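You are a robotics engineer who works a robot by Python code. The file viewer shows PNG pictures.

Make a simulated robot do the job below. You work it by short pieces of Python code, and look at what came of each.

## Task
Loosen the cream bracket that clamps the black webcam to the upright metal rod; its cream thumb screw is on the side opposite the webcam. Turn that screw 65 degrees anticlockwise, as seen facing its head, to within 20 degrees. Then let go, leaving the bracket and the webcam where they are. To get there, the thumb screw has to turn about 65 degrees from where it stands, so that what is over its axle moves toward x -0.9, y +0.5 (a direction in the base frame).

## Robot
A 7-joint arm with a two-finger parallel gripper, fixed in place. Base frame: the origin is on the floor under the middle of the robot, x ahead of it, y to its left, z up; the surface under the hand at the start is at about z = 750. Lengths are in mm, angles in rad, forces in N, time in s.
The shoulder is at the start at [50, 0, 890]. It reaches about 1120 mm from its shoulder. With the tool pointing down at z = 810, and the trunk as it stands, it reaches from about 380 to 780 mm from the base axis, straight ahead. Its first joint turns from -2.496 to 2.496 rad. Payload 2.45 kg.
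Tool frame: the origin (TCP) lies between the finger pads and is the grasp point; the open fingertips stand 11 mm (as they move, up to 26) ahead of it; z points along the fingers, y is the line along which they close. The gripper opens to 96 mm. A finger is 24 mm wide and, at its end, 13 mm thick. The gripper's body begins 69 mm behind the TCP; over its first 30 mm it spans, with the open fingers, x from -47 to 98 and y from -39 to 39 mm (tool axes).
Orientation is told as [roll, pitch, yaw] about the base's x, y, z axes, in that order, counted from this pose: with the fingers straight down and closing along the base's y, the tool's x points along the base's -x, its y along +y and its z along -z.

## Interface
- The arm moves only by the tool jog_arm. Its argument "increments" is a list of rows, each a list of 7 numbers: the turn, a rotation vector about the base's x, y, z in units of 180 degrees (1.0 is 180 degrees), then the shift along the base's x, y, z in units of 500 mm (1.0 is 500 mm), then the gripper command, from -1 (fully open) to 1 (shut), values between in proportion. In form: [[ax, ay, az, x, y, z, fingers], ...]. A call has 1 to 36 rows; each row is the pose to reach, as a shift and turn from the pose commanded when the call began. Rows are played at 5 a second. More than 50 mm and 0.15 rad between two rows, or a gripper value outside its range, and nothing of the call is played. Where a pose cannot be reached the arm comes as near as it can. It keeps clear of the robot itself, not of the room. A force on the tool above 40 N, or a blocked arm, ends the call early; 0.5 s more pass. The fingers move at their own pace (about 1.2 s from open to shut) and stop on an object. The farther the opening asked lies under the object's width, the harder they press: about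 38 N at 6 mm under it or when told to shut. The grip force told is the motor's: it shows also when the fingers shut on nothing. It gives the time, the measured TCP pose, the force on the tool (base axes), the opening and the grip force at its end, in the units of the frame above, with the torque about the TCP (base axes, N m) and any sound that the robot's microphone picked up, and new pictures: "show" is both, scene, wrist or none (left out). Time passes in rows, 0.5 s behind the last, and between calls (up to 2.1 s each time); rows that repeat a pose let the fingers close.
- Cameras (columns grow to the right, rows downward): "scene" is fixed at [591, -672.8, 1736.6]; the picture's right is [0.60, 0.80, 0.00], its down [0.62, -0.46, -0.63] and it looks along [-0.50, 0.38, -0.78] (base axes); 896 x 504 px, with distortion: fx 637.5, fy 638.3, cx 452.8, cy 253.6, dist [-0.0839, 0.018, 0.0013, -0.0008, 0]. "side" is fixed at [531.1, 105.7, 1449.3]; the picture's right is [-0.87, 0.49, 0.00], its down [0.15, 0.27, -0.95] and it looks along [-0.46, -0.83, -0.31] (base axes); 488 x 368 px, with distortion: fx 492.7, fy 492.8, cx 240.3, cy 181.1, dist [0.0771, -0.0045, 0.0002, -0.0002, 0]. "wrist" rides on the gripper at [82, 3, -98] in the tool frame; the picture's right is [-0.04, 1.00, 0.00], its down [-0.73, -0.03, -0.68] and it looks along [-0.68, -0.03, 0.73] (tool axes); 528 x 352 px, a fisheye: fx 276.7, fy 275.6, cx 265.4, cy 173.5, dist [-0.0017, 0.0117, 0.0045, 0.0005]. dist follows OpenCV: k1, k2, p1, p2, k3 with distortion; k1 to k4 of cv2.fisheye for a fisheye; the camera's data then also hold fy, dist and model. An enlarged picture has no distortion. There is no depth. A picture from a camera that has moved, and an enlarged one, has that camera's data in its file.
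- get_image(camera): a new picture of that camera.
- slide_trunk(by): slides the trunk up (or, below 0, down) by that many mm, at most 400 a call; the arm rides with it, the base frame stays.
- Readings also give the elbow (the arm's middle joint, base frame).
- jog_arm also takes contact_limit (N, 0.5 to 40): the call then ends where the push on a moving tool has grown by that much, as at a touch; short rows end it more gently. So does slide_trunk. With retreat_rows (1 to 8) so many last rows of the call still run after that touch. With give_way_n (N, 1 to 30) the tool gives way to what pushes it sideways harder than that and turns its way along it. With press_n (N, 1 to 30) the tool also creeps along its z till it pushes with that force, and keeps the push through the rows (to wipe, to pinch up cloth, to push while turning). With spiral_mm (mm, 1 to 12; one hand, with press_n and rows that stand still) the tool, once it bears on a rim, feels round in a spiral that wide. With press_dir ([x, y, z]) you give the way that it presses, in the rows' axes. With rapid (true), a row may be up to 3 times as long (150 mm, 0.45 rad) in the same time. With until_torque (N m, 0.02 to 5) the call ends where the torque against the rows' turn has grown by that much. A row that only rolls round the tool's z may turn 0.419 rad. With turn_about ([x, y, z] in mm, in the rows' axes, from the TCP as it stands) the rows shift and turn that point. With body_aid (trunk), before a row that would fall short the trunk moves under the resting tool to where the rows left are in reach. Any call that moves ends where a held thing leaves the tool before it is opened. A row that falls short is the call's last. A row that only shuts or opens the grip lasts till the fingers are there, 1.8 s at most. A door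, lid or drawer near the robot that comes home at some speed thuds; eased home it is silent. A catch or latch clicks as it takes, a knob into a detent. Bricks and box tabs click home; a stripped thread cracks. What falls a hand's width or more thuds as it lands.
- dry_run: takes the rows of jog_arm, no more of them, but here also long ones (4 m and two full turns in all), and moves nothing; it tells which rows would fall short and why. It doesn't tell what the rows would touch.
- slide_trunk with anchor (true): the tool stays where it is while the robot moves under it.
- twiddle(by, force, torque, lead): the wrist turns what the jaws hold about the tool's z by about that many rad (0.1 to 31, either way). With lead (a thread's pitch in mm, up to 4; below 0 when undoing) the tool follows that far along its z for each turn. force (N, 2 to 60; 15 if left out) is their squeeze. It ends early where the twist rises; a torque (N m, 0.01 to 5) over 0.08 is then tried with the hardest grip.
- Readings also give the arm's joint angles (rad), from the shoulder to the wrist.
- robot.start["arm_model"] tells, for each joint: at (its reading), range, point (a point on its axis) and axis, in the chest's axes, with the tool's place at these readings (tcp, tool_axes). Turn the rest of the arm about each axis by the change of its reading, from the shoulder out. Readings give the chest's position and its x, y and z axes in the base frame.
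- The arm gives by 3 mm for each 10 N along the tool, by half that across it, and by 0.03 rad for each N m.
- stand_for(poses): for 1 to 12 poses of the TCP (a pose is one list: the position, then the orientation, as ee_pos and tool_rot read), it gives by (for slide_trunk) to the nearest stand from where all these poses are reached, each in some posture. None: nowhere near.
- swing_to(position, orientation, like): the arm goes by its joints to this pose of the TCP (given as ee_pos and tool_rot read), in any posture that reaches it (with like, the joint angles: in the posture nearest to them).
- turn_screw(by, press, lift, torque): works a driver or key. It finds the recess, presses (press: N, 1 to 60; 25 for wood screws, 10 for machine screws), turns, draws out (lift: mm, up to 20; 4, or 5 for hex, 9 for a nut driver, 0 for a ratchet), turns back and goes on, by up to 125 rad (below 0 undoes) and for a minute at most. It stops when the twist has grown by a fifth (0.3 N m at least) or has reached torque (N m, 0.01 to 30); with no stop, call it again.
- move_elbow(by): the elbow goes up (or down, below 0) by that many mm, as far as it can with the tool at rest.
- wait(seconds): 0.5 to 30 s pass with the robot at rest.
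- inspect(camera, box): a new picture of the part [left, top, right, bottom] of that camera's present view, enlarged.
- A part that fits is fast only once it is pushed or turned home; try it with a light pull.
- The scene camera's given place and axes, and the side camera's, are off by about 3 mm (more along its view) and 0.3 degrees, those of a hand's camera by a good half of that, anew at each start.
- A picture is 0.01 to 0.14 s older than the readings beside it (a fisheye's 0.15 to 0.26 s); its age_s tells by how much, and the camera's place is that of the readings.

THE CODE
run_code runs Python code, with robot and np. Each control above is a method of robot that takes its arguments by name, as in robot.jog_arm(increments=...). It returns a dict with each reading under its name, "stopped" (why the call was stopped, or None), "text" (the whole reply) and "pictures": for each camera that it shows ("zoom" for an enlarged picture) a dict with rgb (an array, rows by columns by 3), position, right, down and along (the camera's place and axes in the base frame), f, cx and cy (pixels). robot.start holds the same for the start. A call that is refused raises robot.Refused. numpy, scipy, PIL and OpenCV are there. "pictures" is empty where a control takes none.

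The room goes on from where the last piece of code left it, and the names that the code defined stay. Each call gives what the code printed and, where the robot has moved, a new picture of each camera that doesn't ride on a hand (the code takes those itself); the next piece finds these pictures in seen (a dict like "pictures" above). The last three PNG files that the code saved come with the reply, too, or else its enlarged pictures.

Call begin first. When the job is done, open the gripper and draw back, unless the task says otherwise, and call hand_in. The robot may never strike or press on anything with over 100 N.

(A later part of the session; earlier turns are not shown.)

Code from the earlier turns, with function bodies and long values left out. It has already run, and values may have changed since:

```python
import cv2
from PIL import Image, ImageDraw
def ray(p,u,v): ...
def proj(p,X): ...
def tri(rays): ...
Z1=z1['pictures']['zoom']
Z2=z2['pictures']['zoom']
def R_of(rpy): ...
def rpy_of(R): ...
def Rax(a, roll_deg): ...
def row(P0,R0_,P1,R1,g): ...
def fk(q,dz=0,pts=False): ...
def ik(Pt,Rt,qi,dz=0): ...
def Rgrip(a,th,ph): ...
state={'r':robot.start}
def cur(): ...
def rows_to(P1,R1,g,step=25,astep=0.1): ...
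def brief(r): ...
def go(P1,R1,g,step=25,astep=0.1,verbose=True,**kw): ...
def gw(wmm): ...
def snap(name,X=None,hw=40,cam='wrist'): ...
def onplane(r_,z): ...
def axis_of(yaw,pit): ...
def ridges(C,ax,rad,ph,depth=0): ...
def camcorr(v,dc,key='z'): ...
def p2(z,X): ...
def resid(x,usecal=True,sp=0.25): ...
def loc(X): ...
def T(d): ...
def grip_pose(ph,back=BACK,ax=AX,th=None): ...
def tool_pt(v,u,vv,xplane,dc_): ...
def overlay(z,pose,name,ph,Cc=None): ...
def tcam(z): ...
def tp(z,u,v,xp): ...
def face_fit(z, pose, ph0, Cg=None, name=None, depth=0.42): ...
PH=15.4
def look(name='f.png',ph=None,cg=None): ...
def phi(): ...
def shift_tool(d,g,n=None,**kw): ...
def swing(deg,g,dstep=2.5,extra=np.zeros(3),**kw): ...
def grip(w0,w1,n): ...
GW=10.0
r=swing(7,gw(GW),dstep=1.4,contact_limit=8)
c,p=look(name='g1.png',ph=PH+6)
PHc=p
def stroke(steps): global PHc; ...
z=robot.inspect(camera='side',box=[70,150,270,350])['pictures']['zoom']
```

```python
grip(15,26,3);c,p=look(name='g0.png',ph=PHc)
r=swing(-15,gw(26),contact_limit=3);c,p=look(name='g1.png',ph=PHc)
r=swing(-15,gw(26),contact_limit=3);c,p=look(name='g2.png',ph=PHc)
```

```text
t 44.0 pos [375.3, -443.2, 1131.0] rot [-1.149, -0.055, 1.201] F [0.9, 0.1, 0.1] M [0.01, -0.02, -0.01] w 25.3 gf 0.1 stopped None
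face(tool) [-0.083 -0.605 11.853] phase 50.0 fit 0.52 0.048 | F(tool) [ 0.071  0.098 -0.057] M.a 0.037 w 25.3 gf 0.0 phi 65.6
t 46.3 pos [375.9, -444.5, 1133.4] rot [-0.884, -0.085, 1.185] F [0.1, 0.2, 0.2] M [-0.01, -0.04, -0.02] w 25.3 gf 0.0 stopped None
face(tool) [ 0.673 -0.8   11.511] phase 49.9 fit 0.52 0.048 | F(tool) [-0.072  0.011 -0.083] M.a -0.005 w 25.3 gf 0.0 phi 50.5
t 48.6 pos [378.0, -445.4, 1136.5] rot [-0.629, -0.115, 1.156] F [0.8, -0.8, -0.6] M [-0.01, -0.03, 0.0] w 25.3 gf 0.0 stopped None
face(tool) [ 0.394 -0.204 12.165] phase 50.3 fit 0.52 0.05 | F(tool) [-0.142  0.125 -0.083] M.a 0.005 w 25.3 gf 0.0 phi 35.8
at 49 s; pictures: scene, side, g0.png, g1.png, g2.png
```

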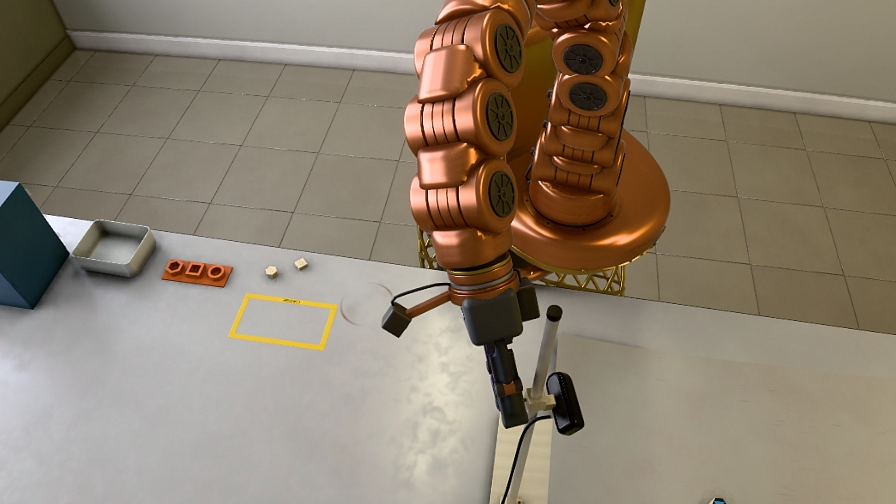

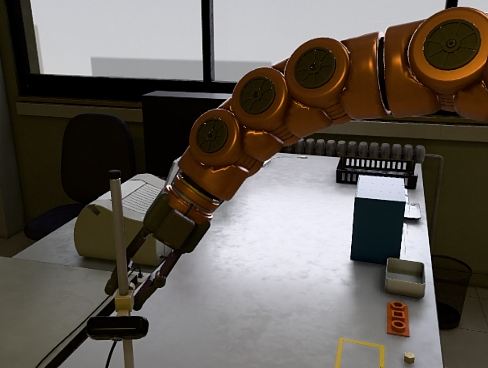

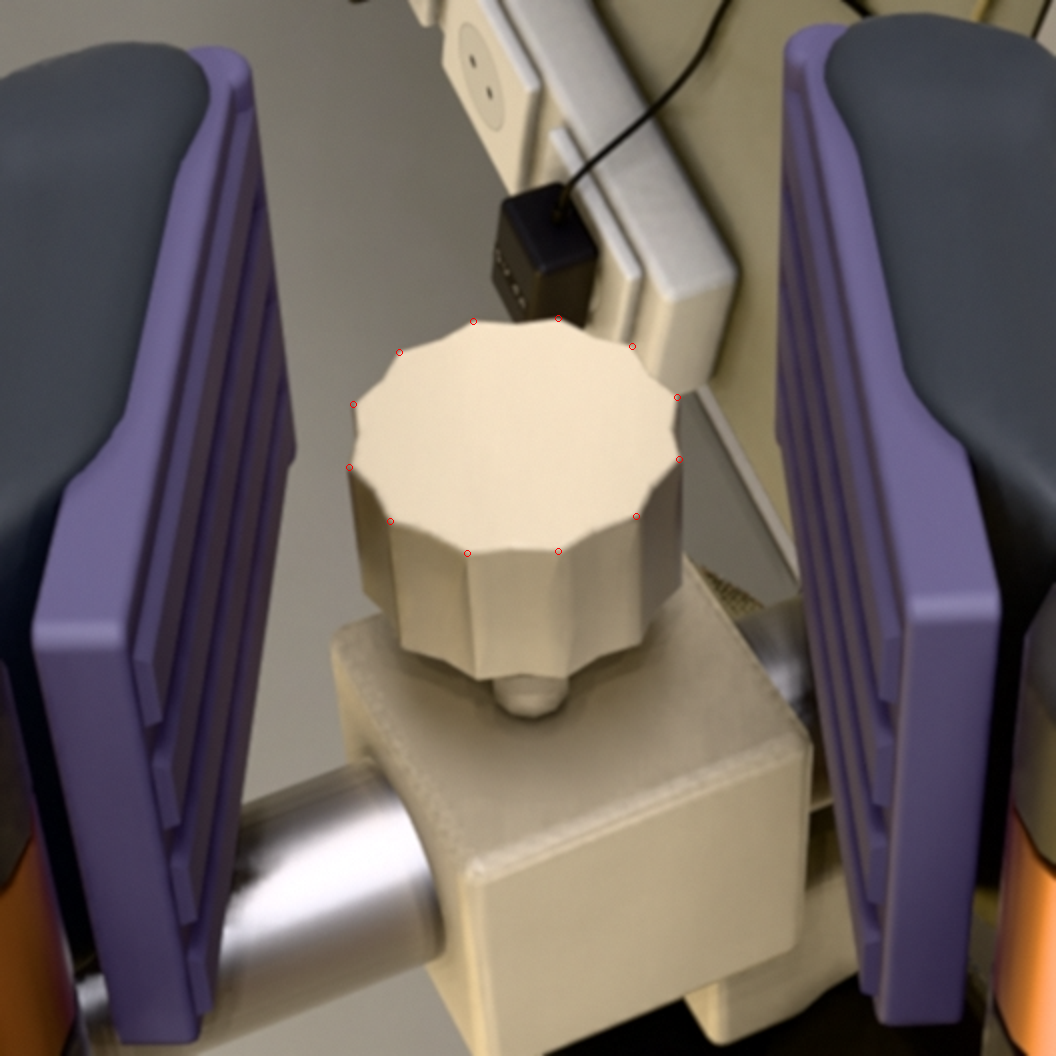

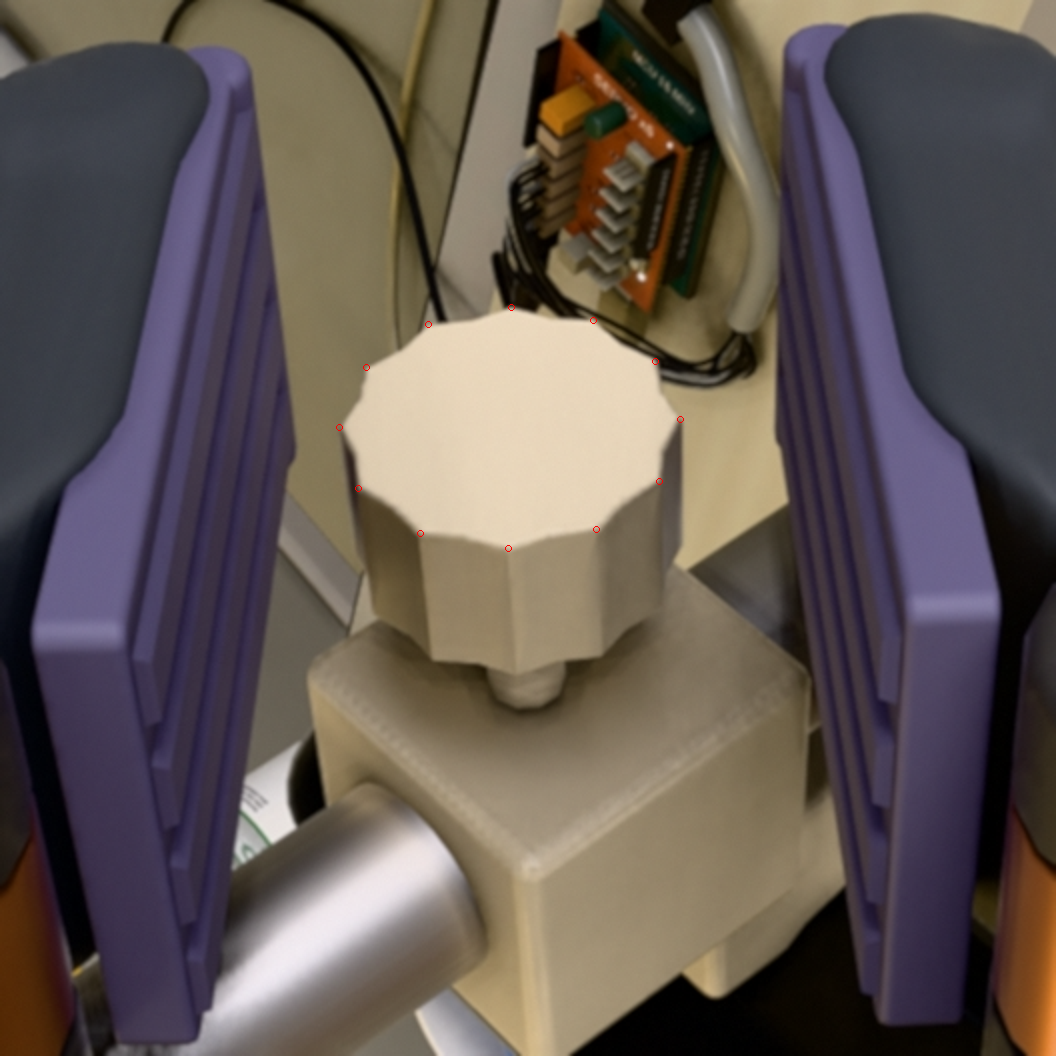

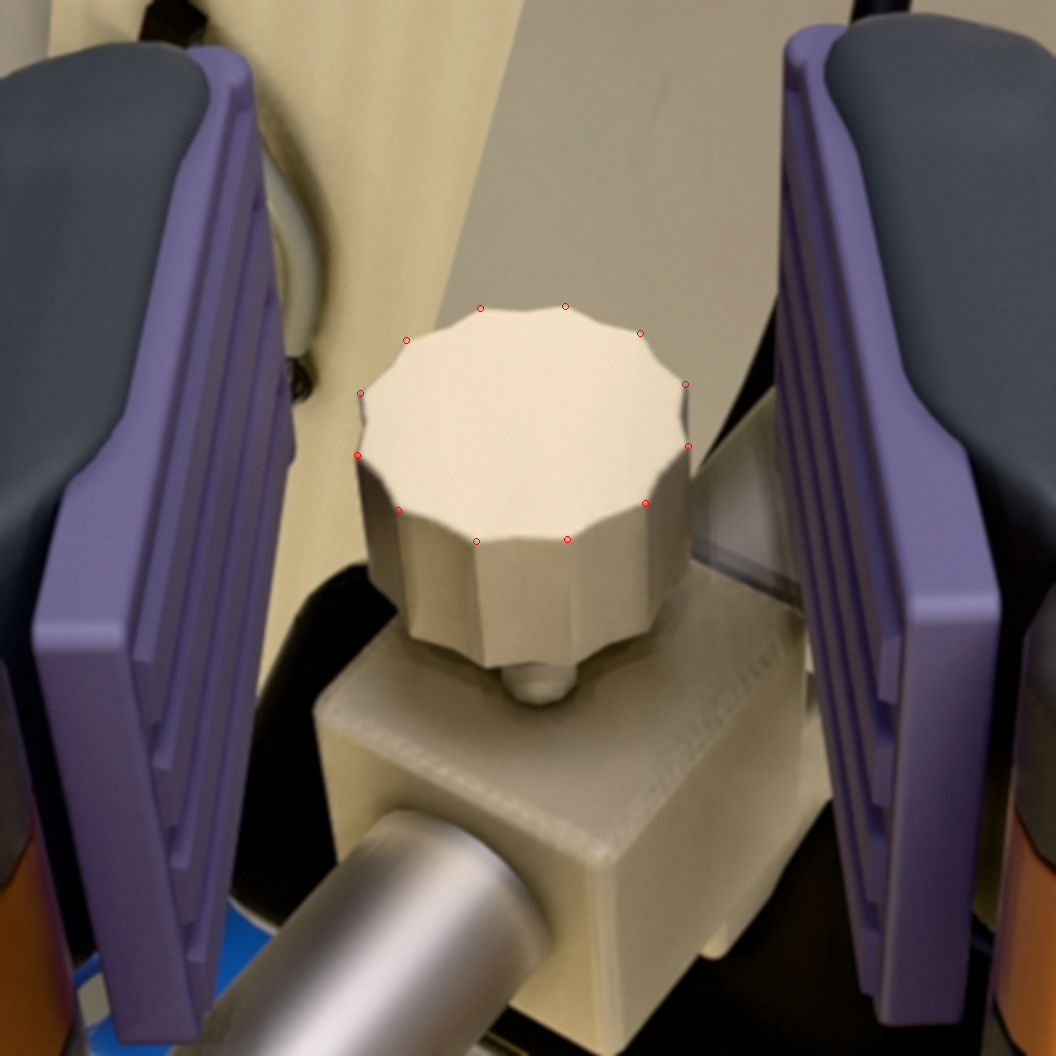

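```python
shift_tool(c-np.array([0.1,-0.05,11.1]),gw(26));c,p=look(name='g0.png',ph=PHc)
grip(26,19,2);grip(19,14.5,1);c,p=look(name='g0.png',ph=PHc)
if np.linalg.norm(state['r']['mean force'])<4:
    grip(14.5,GW,1);c,p=look(name='g0.png',ph=PHc);PHc=p
    if stroke([7.5,7.5,7.5]):
        stroke([float(np.clip(65-(PHc-PH),0,9))])
z=robot.inspect(camera='side',box=[70,150,270,350])['pictures']['zoom'];Image.fromarray(z['rgb']).resize((976,744),Image.BICUBIC).save('d.png')
```

```text
t 49.6 pos [378.8, -445.3, 1134.1] rot [-0.626, -0.116, 1.157] F [0.3, 0.7, -0.2] M [0.01, 0.02, 0.01] w 25.3 gf 0.0 stopped None
face(tool) [-0.16  -0.041 10.884] phase 50.1 fit 0.51 0.046 | F(tool) [-0.497 -0.318 -0.009] M.a -0.012 w 25.3 gf 0.0 phi 35.6
t 51.1 pos [378.7, -445.4, 1134.1] rot [-0.627, -0.116, 1.158] F [0.0, -0.1, 0.5] M [0.0, 0.02, 0.04] w 18.3 gf 0.0 stopped None
t 52.1 pos [378.7, -445.4, 1134.1] rot [-0.627, -0.116, 1.158] F [0.7, 0.6, 1.2] M [0.02, 0.0, 0.01] w 15.4 gf 1.7 stopped None
face(tool) [-1.043 -0.201 11.601] phase 50.2 fit 0.43 0.048 | F(tool) [ 0.224 -0.434  0.121] M.a 0.032 w 15.4 gf 1.6 phi 35.6
t 53.9 pos [378.7, -445.4, 1134.1] rot [-0.627, -0.116, 1.158] F [0.6, -0.8, 0.1] M [0.06, -0.05, -0.02] w 15.4 gf 25.0 stopped None
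face(tool) [-1.163 -0.165 11.751] phase 50.3 fit 0.42 0.058 | F(tool) [ 0.036 -0.546  0.042] M.a 0.031 w 15.4 gf 23.4 phi 35.6
t 56.0 pos [380.0, -445.9, 1133.9] rot [-0.752, -0.101, 1.17] F [0.2, -1.2, -0.4] M [-0.12, 0.03, 0.0] w 15.4 gf 24.5 stopped None
face(tool) [-0.682 -0.14  11.138] phase 57.6 fit 0.45 0.048 | F(tool) [ 0.149 -0.171 -0.384] M.a -0.023 w 15.4 gf 24.5 phi 42.9
   turned so far 42.2
t 58.2 pos [378.1, -445.1, 1132.5] rot [-0.886, -0.087, 1.181] F [-0.3, -0.1, 3.9] M [-0.07, 0.01, 0.05] w 15.4 gf 24.3 stopped None
face(tool) [-0.411 -0.101 10.813] phase 64.7 fit 0.47 0.044 | F(tool) [-0.464 -2.259 -1.708] M.a -0.016 w 15.4 gf 23.8 phi 50.5
   turned so far 49.3
t 60.4 pos [376.9, -444.6, 1132.5] rot [-1.02, -0.073, 1.189] F [1.5, -3.7, 2.3] M [0.02, -0.09, 0.07] w 15.4 gf 23.9 stopped None
face(tool) [-0.419 -0.117 10.862] phase 72.5 fit 0.48 0.049 | F(tool) [ 2.325 -3.577  2.431] M.a 0.013 w 15.4 gf 24.7 phi 58.1
   turned so far 57.1
t 62.5 pos [376.7, -445.0, 1130.8] rot [-1.154, -0.056, 1.196] F [-1.3, 0.5, 0.9] M [-0.15, 0.04, -0.01] w 15.4 gf 24.4 stopped None
face(tool) [-0.498 -0.103 10.992] phase 80.4 fit 0.45 0.048 | F(tool) [ 0.398 -0.435 -0.337] M.a -0.015 w 15.4 gf 24.2 phi 65.9
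   turned so far 65.0
at 63 s; pictures: scene, side, g0.png, g1.png, d.png
```

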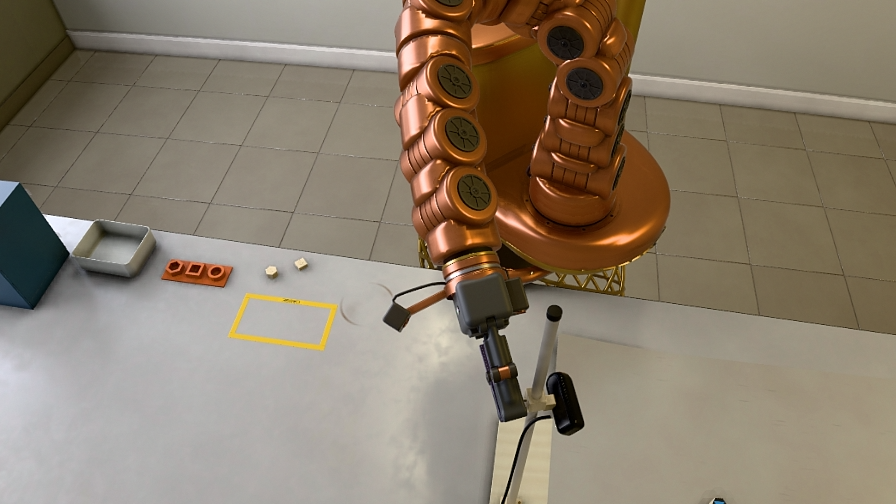

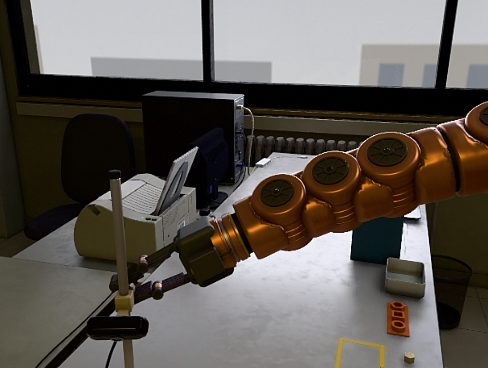

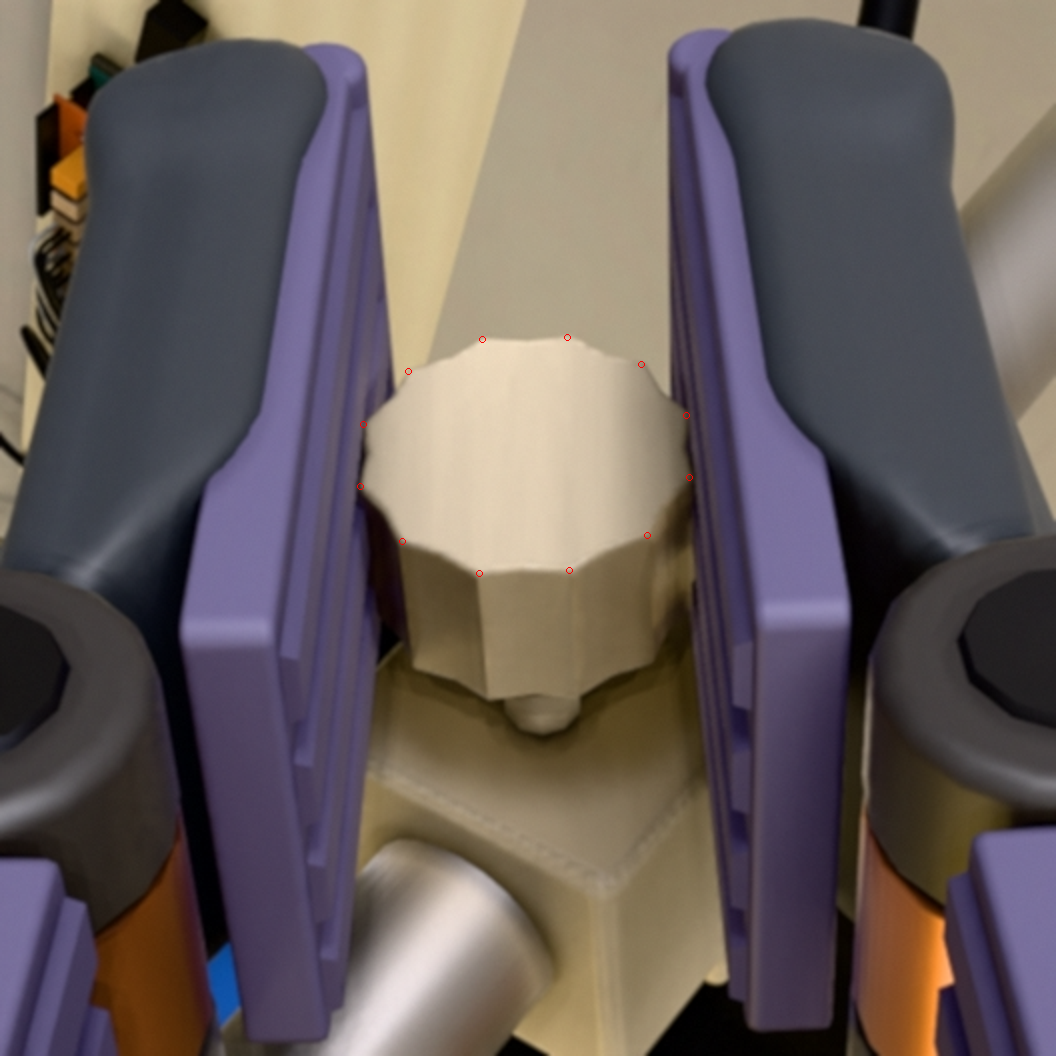

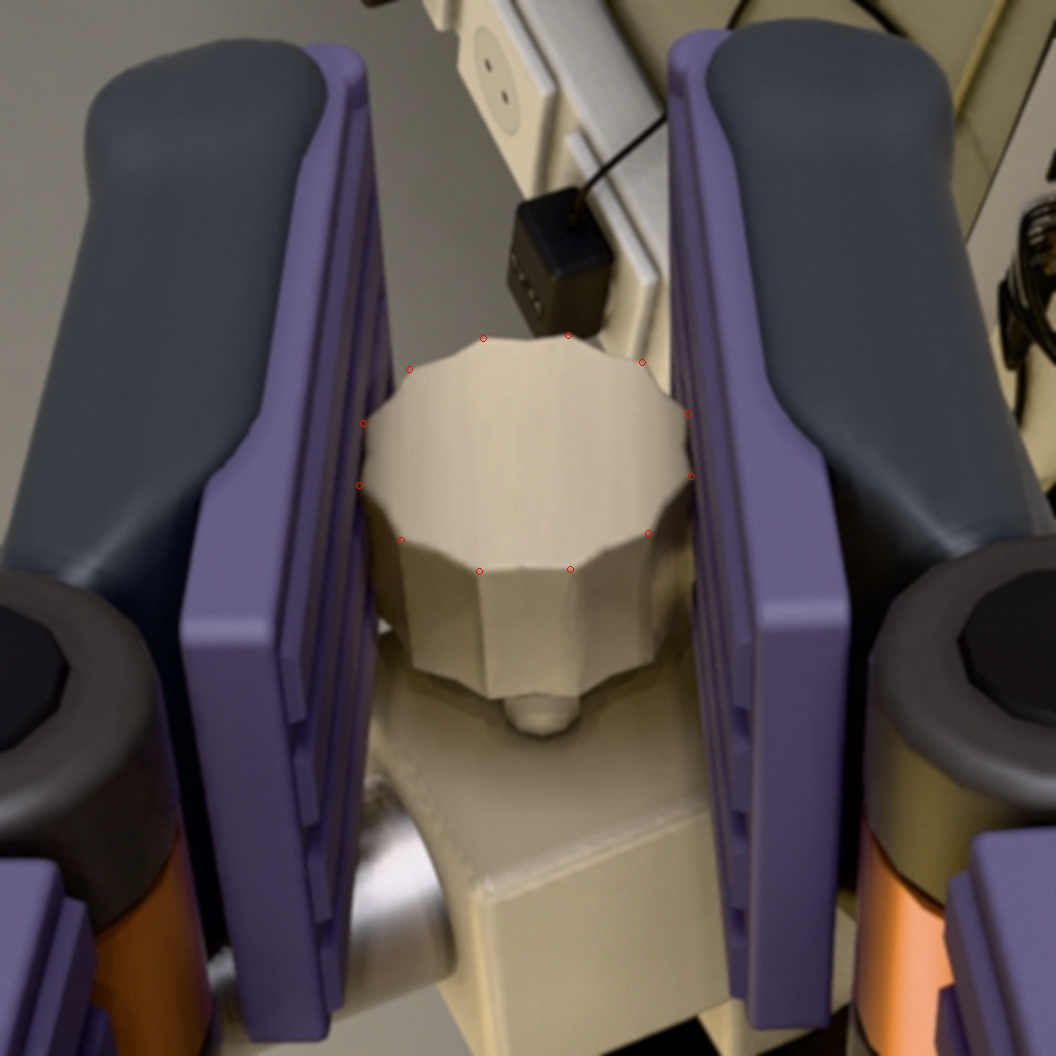

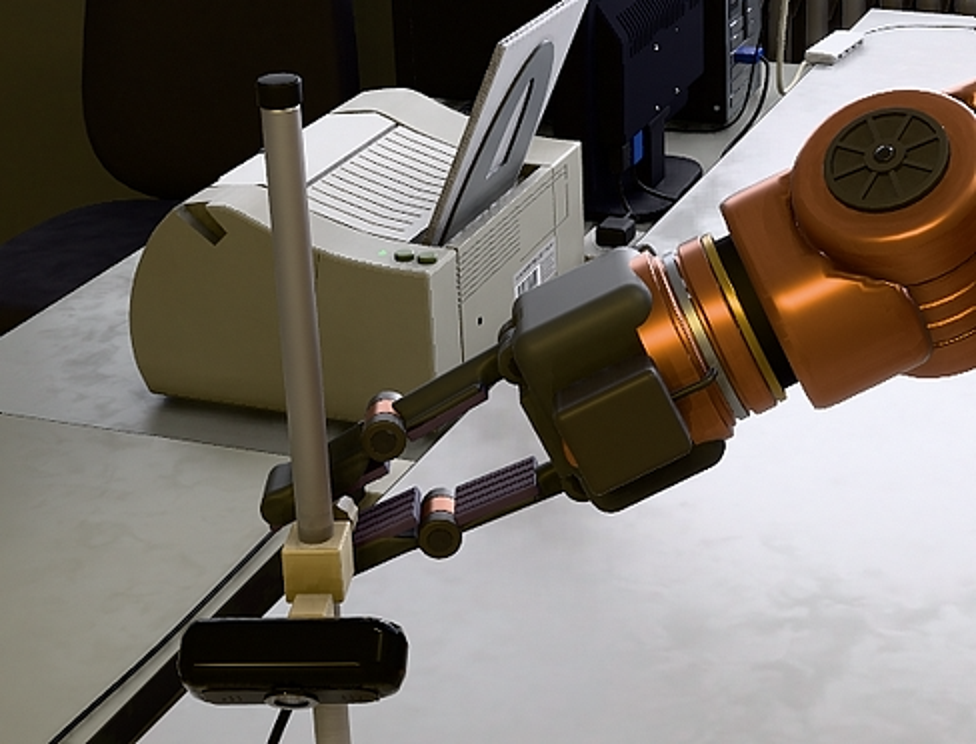

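```python
grip(15,30,4);c,p=look(name='g0.png',ph=PHc)
shift_tool([4,0,-30],gw(30),contact_limit=3)
r=go(*grip_pose(55,60,-15),gw(30),step=10,astep=0.05,verbose=False,contact_limit=3)
state['r']=robot.wait(seconds=3)
d=snap('fin',hw=44)
c,p,dep,e=face_fit(d['z'],d['pose'],PHc,name='g1.png')
print('face world',d['pose'][0]+d['pose'][1]@c,'phase',p,'turn',p-PH,dep,e)
```

```text
t 64.6 pos [376.3, -444.9, 1131.5] rot [-1.155, -0.058, 1.2] F [0.9, 0.1, -0.3] M [-0.02, 0.0, 0.03] w 29.9 gf 0.0 stopped None
face(tool) [-0.22   0.396 10.78 ] phase 80.6 fit 0.51 0.048 | F(tool) [0.151 0.65  0.217] M.a 0.014 w 29.9 gf 0.0 phi 66.0
t 67.0 pos [348.0, -439.3, 1142.4] rot [-1.153, -0.058, 1.197] F [-0.6, -0.7, -0.1] M [0.07, -0.01, 0.0] w 29.9 gf 0.1 stopped None
t 68.4 pos [332.8, -443.8, 1160.1] rot [-0.971, -0.083, 1.187] F [-0.6, -0.1, 0.8] M [0.02, 0.01, 0.04] w 29.9 gf 0.0 stopped None
5 fin (528, 528, 3) 1577.4 241.7 536.6
face world [ 385.885 -448.326 1126.762] phase 80.33030488192179 turn 64.93030488192178 0.5599527959114518 0.033468477439153155
at 71 s; pictures: scene, side, g0.png, fin.png, g1.png
```

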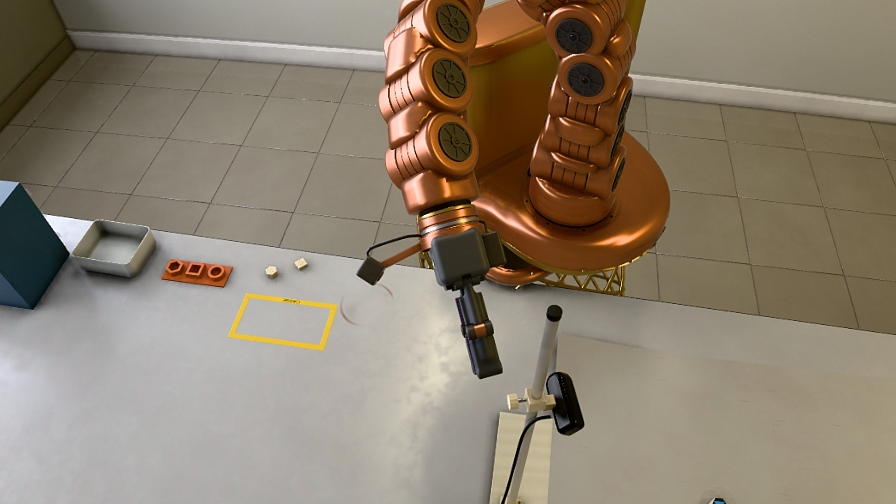

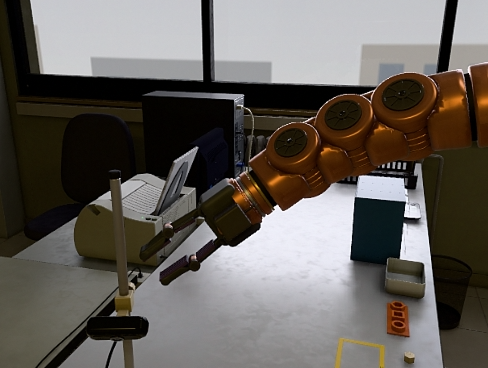

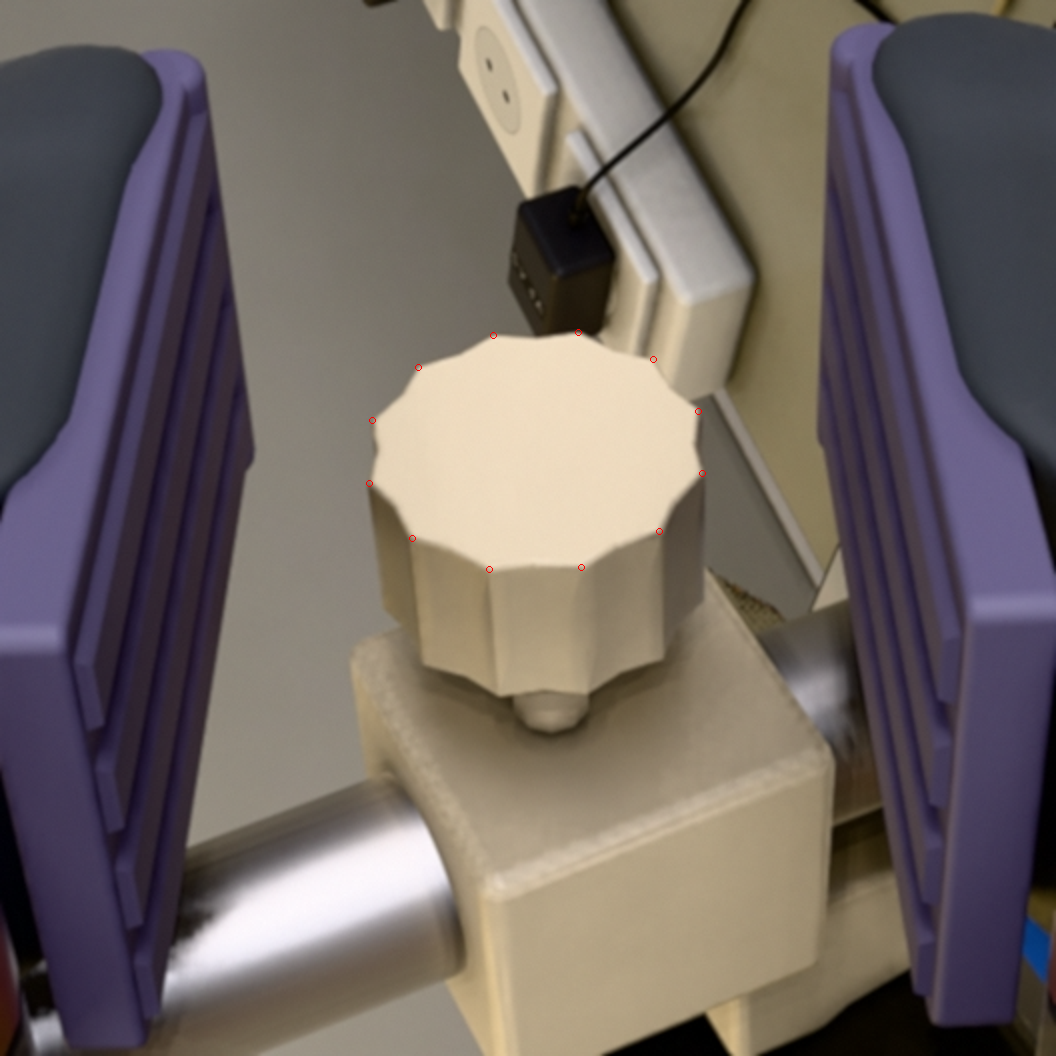

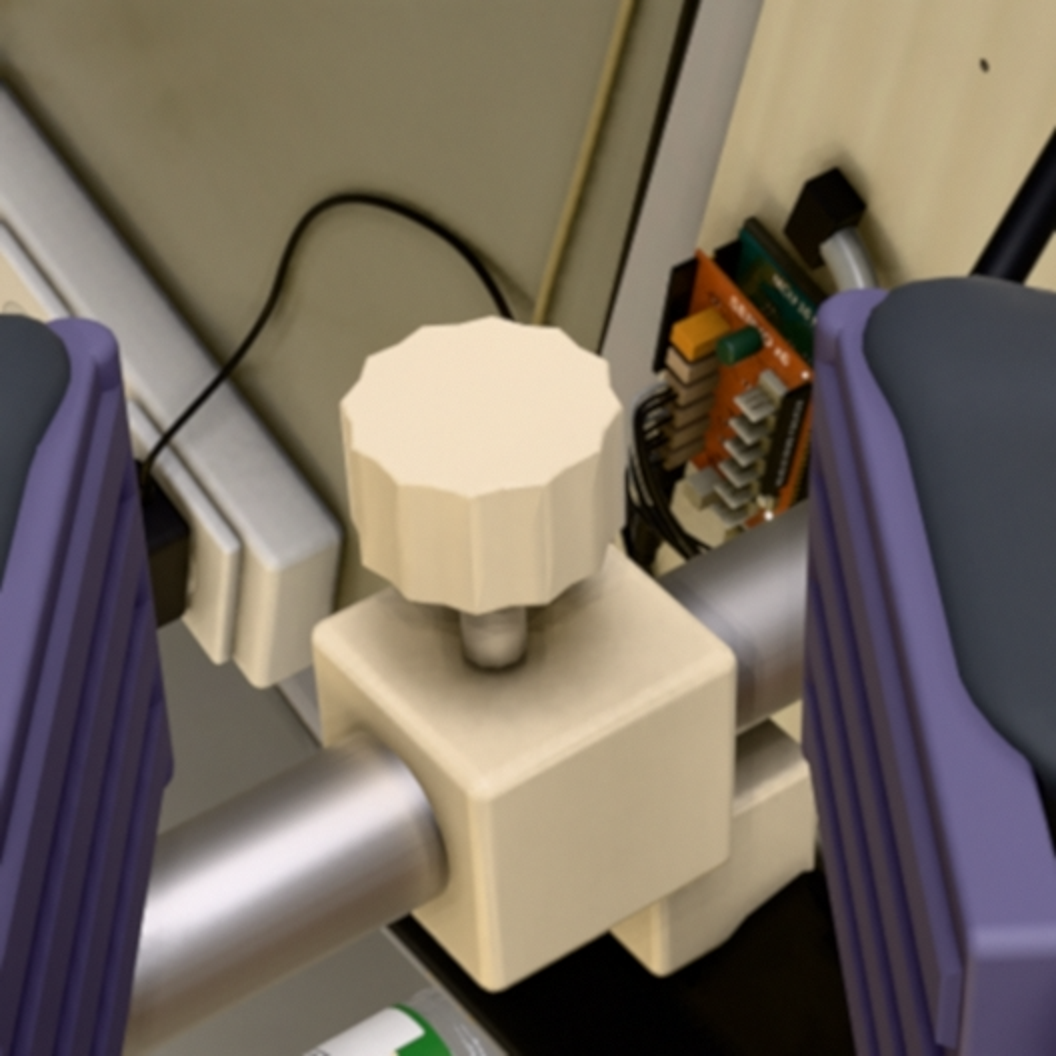

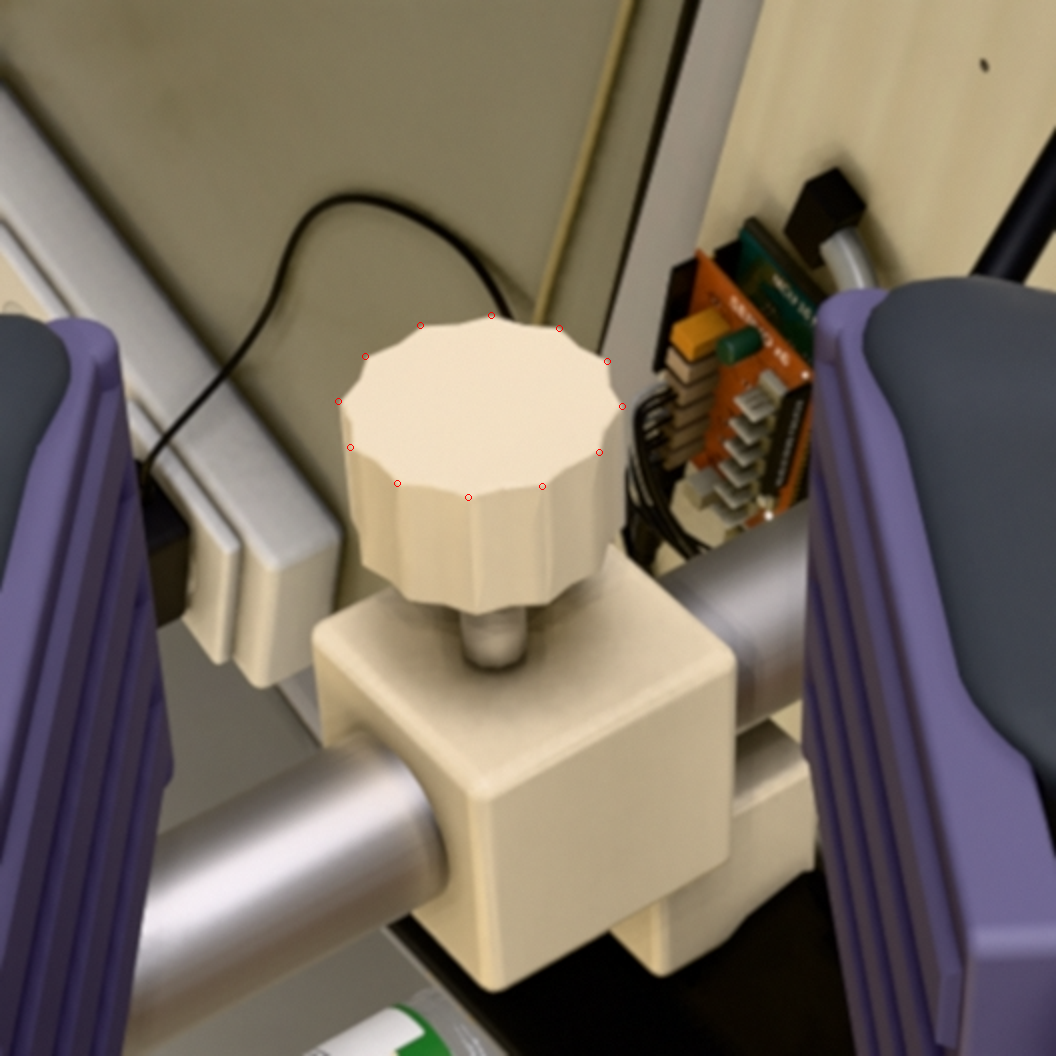

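```python
r=go(*grip_pose(45,140,-40),gw(30),step=15,astep=0.05,verbose=False)
grip(30,96,6);state['r']=robot.wait(seconds=3);brief(state['r'])
e1=robot.inspect(camera='scene',box=[470,350,620,450])['pictures']['zoom']['rgb']
e2=robot.inspect(camera='side',box=[70,270,170,350])['pictures']['zoom']['rgb']
Image.fromarray(np.vstack([Z1['rgb'],e1])).save('c1.png');Image.fromarray(np.hstack([Z2['rgb'],e2])).save('c2.png')
for A,B in ((Z1['rgb'],e1),(Z2['rgb'],e2)):
    print('shift px',cv2.phaseCorrelate(A.astype(np.float32).mean(2),B.astype(np.float32).mean(2)))
```

```text
t 73.2 pos [267.1, -454.3, 1224.3] rot [-0.791, -0.1, 1.175] F [0.9, 0.6, -0.4] M [0.01, 0.0, -0.02] w 29.9 gf 0.1 stopped None
t 76.2 pos [268.0, -454.5, 1224.2] rot [-0.791, -0.099, 1.177] F [0.1, 0.2, 1.2] M [0.0, -0.01, -0.03] w 95.9 gf 0.1 stopped None
t 79.2 pos [268.0, -454.5, 1224.1] rot [-0.791, -0.099, 1.177] F [1.0, 0.0, 0.0] M [-0.03, 0.01, 0.03] w 95.9 gf 0.1 stopped None
shift px ((-0.9660509804095909, 1.5369322382360622), 0.9478681235843235)
shift px ((-0.8435640443484829, 0.5070797834545715), 1.0814162265625)
at 79 s; pictures: scene, side, c1.png, c2.png
```

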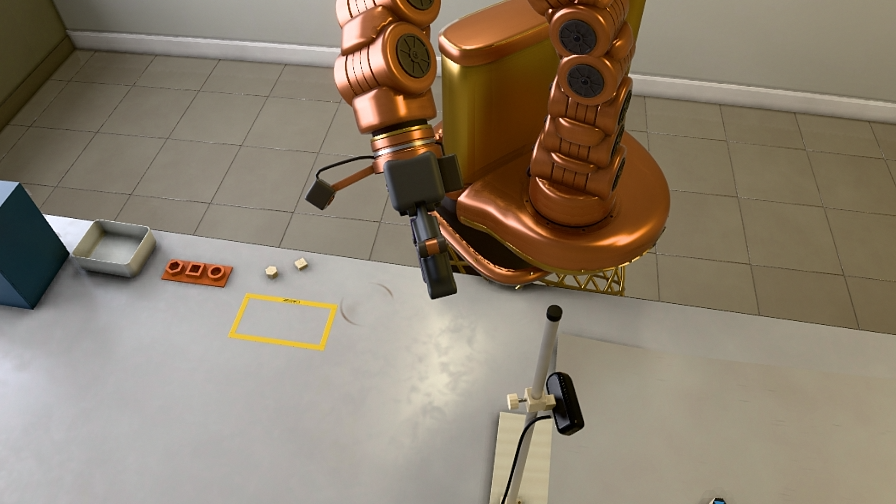

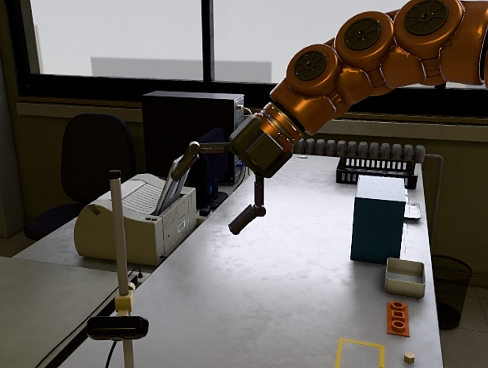

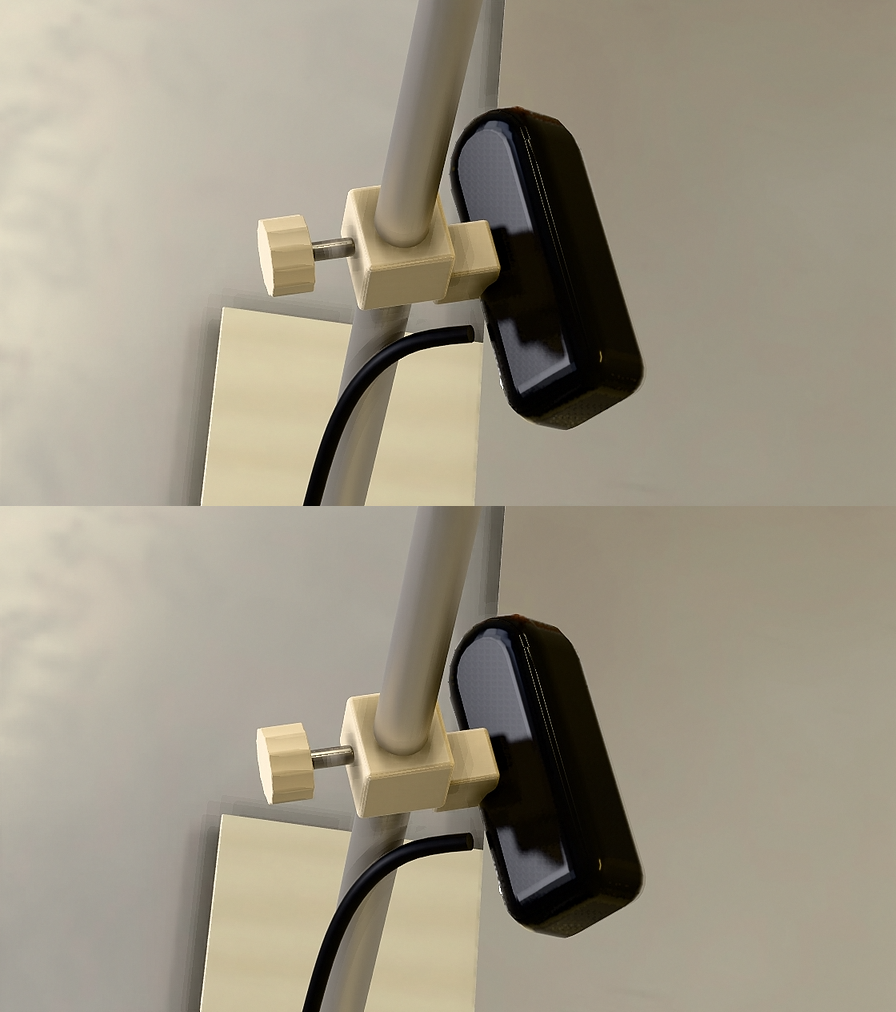

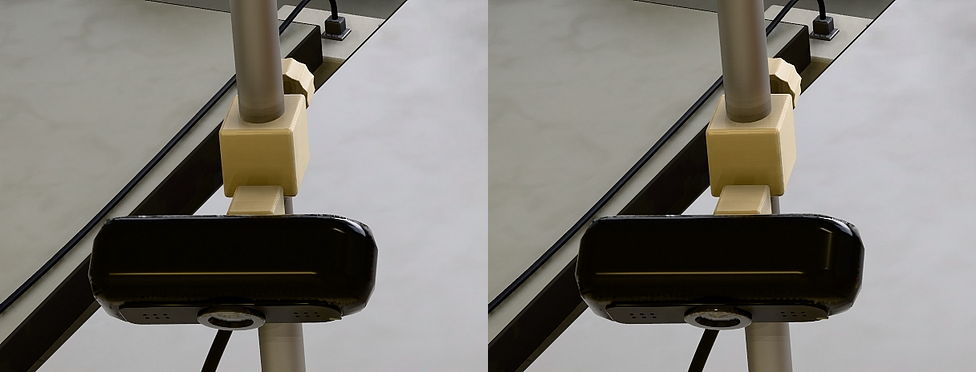

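Request:
hand_in()

```text
Handed in.
```

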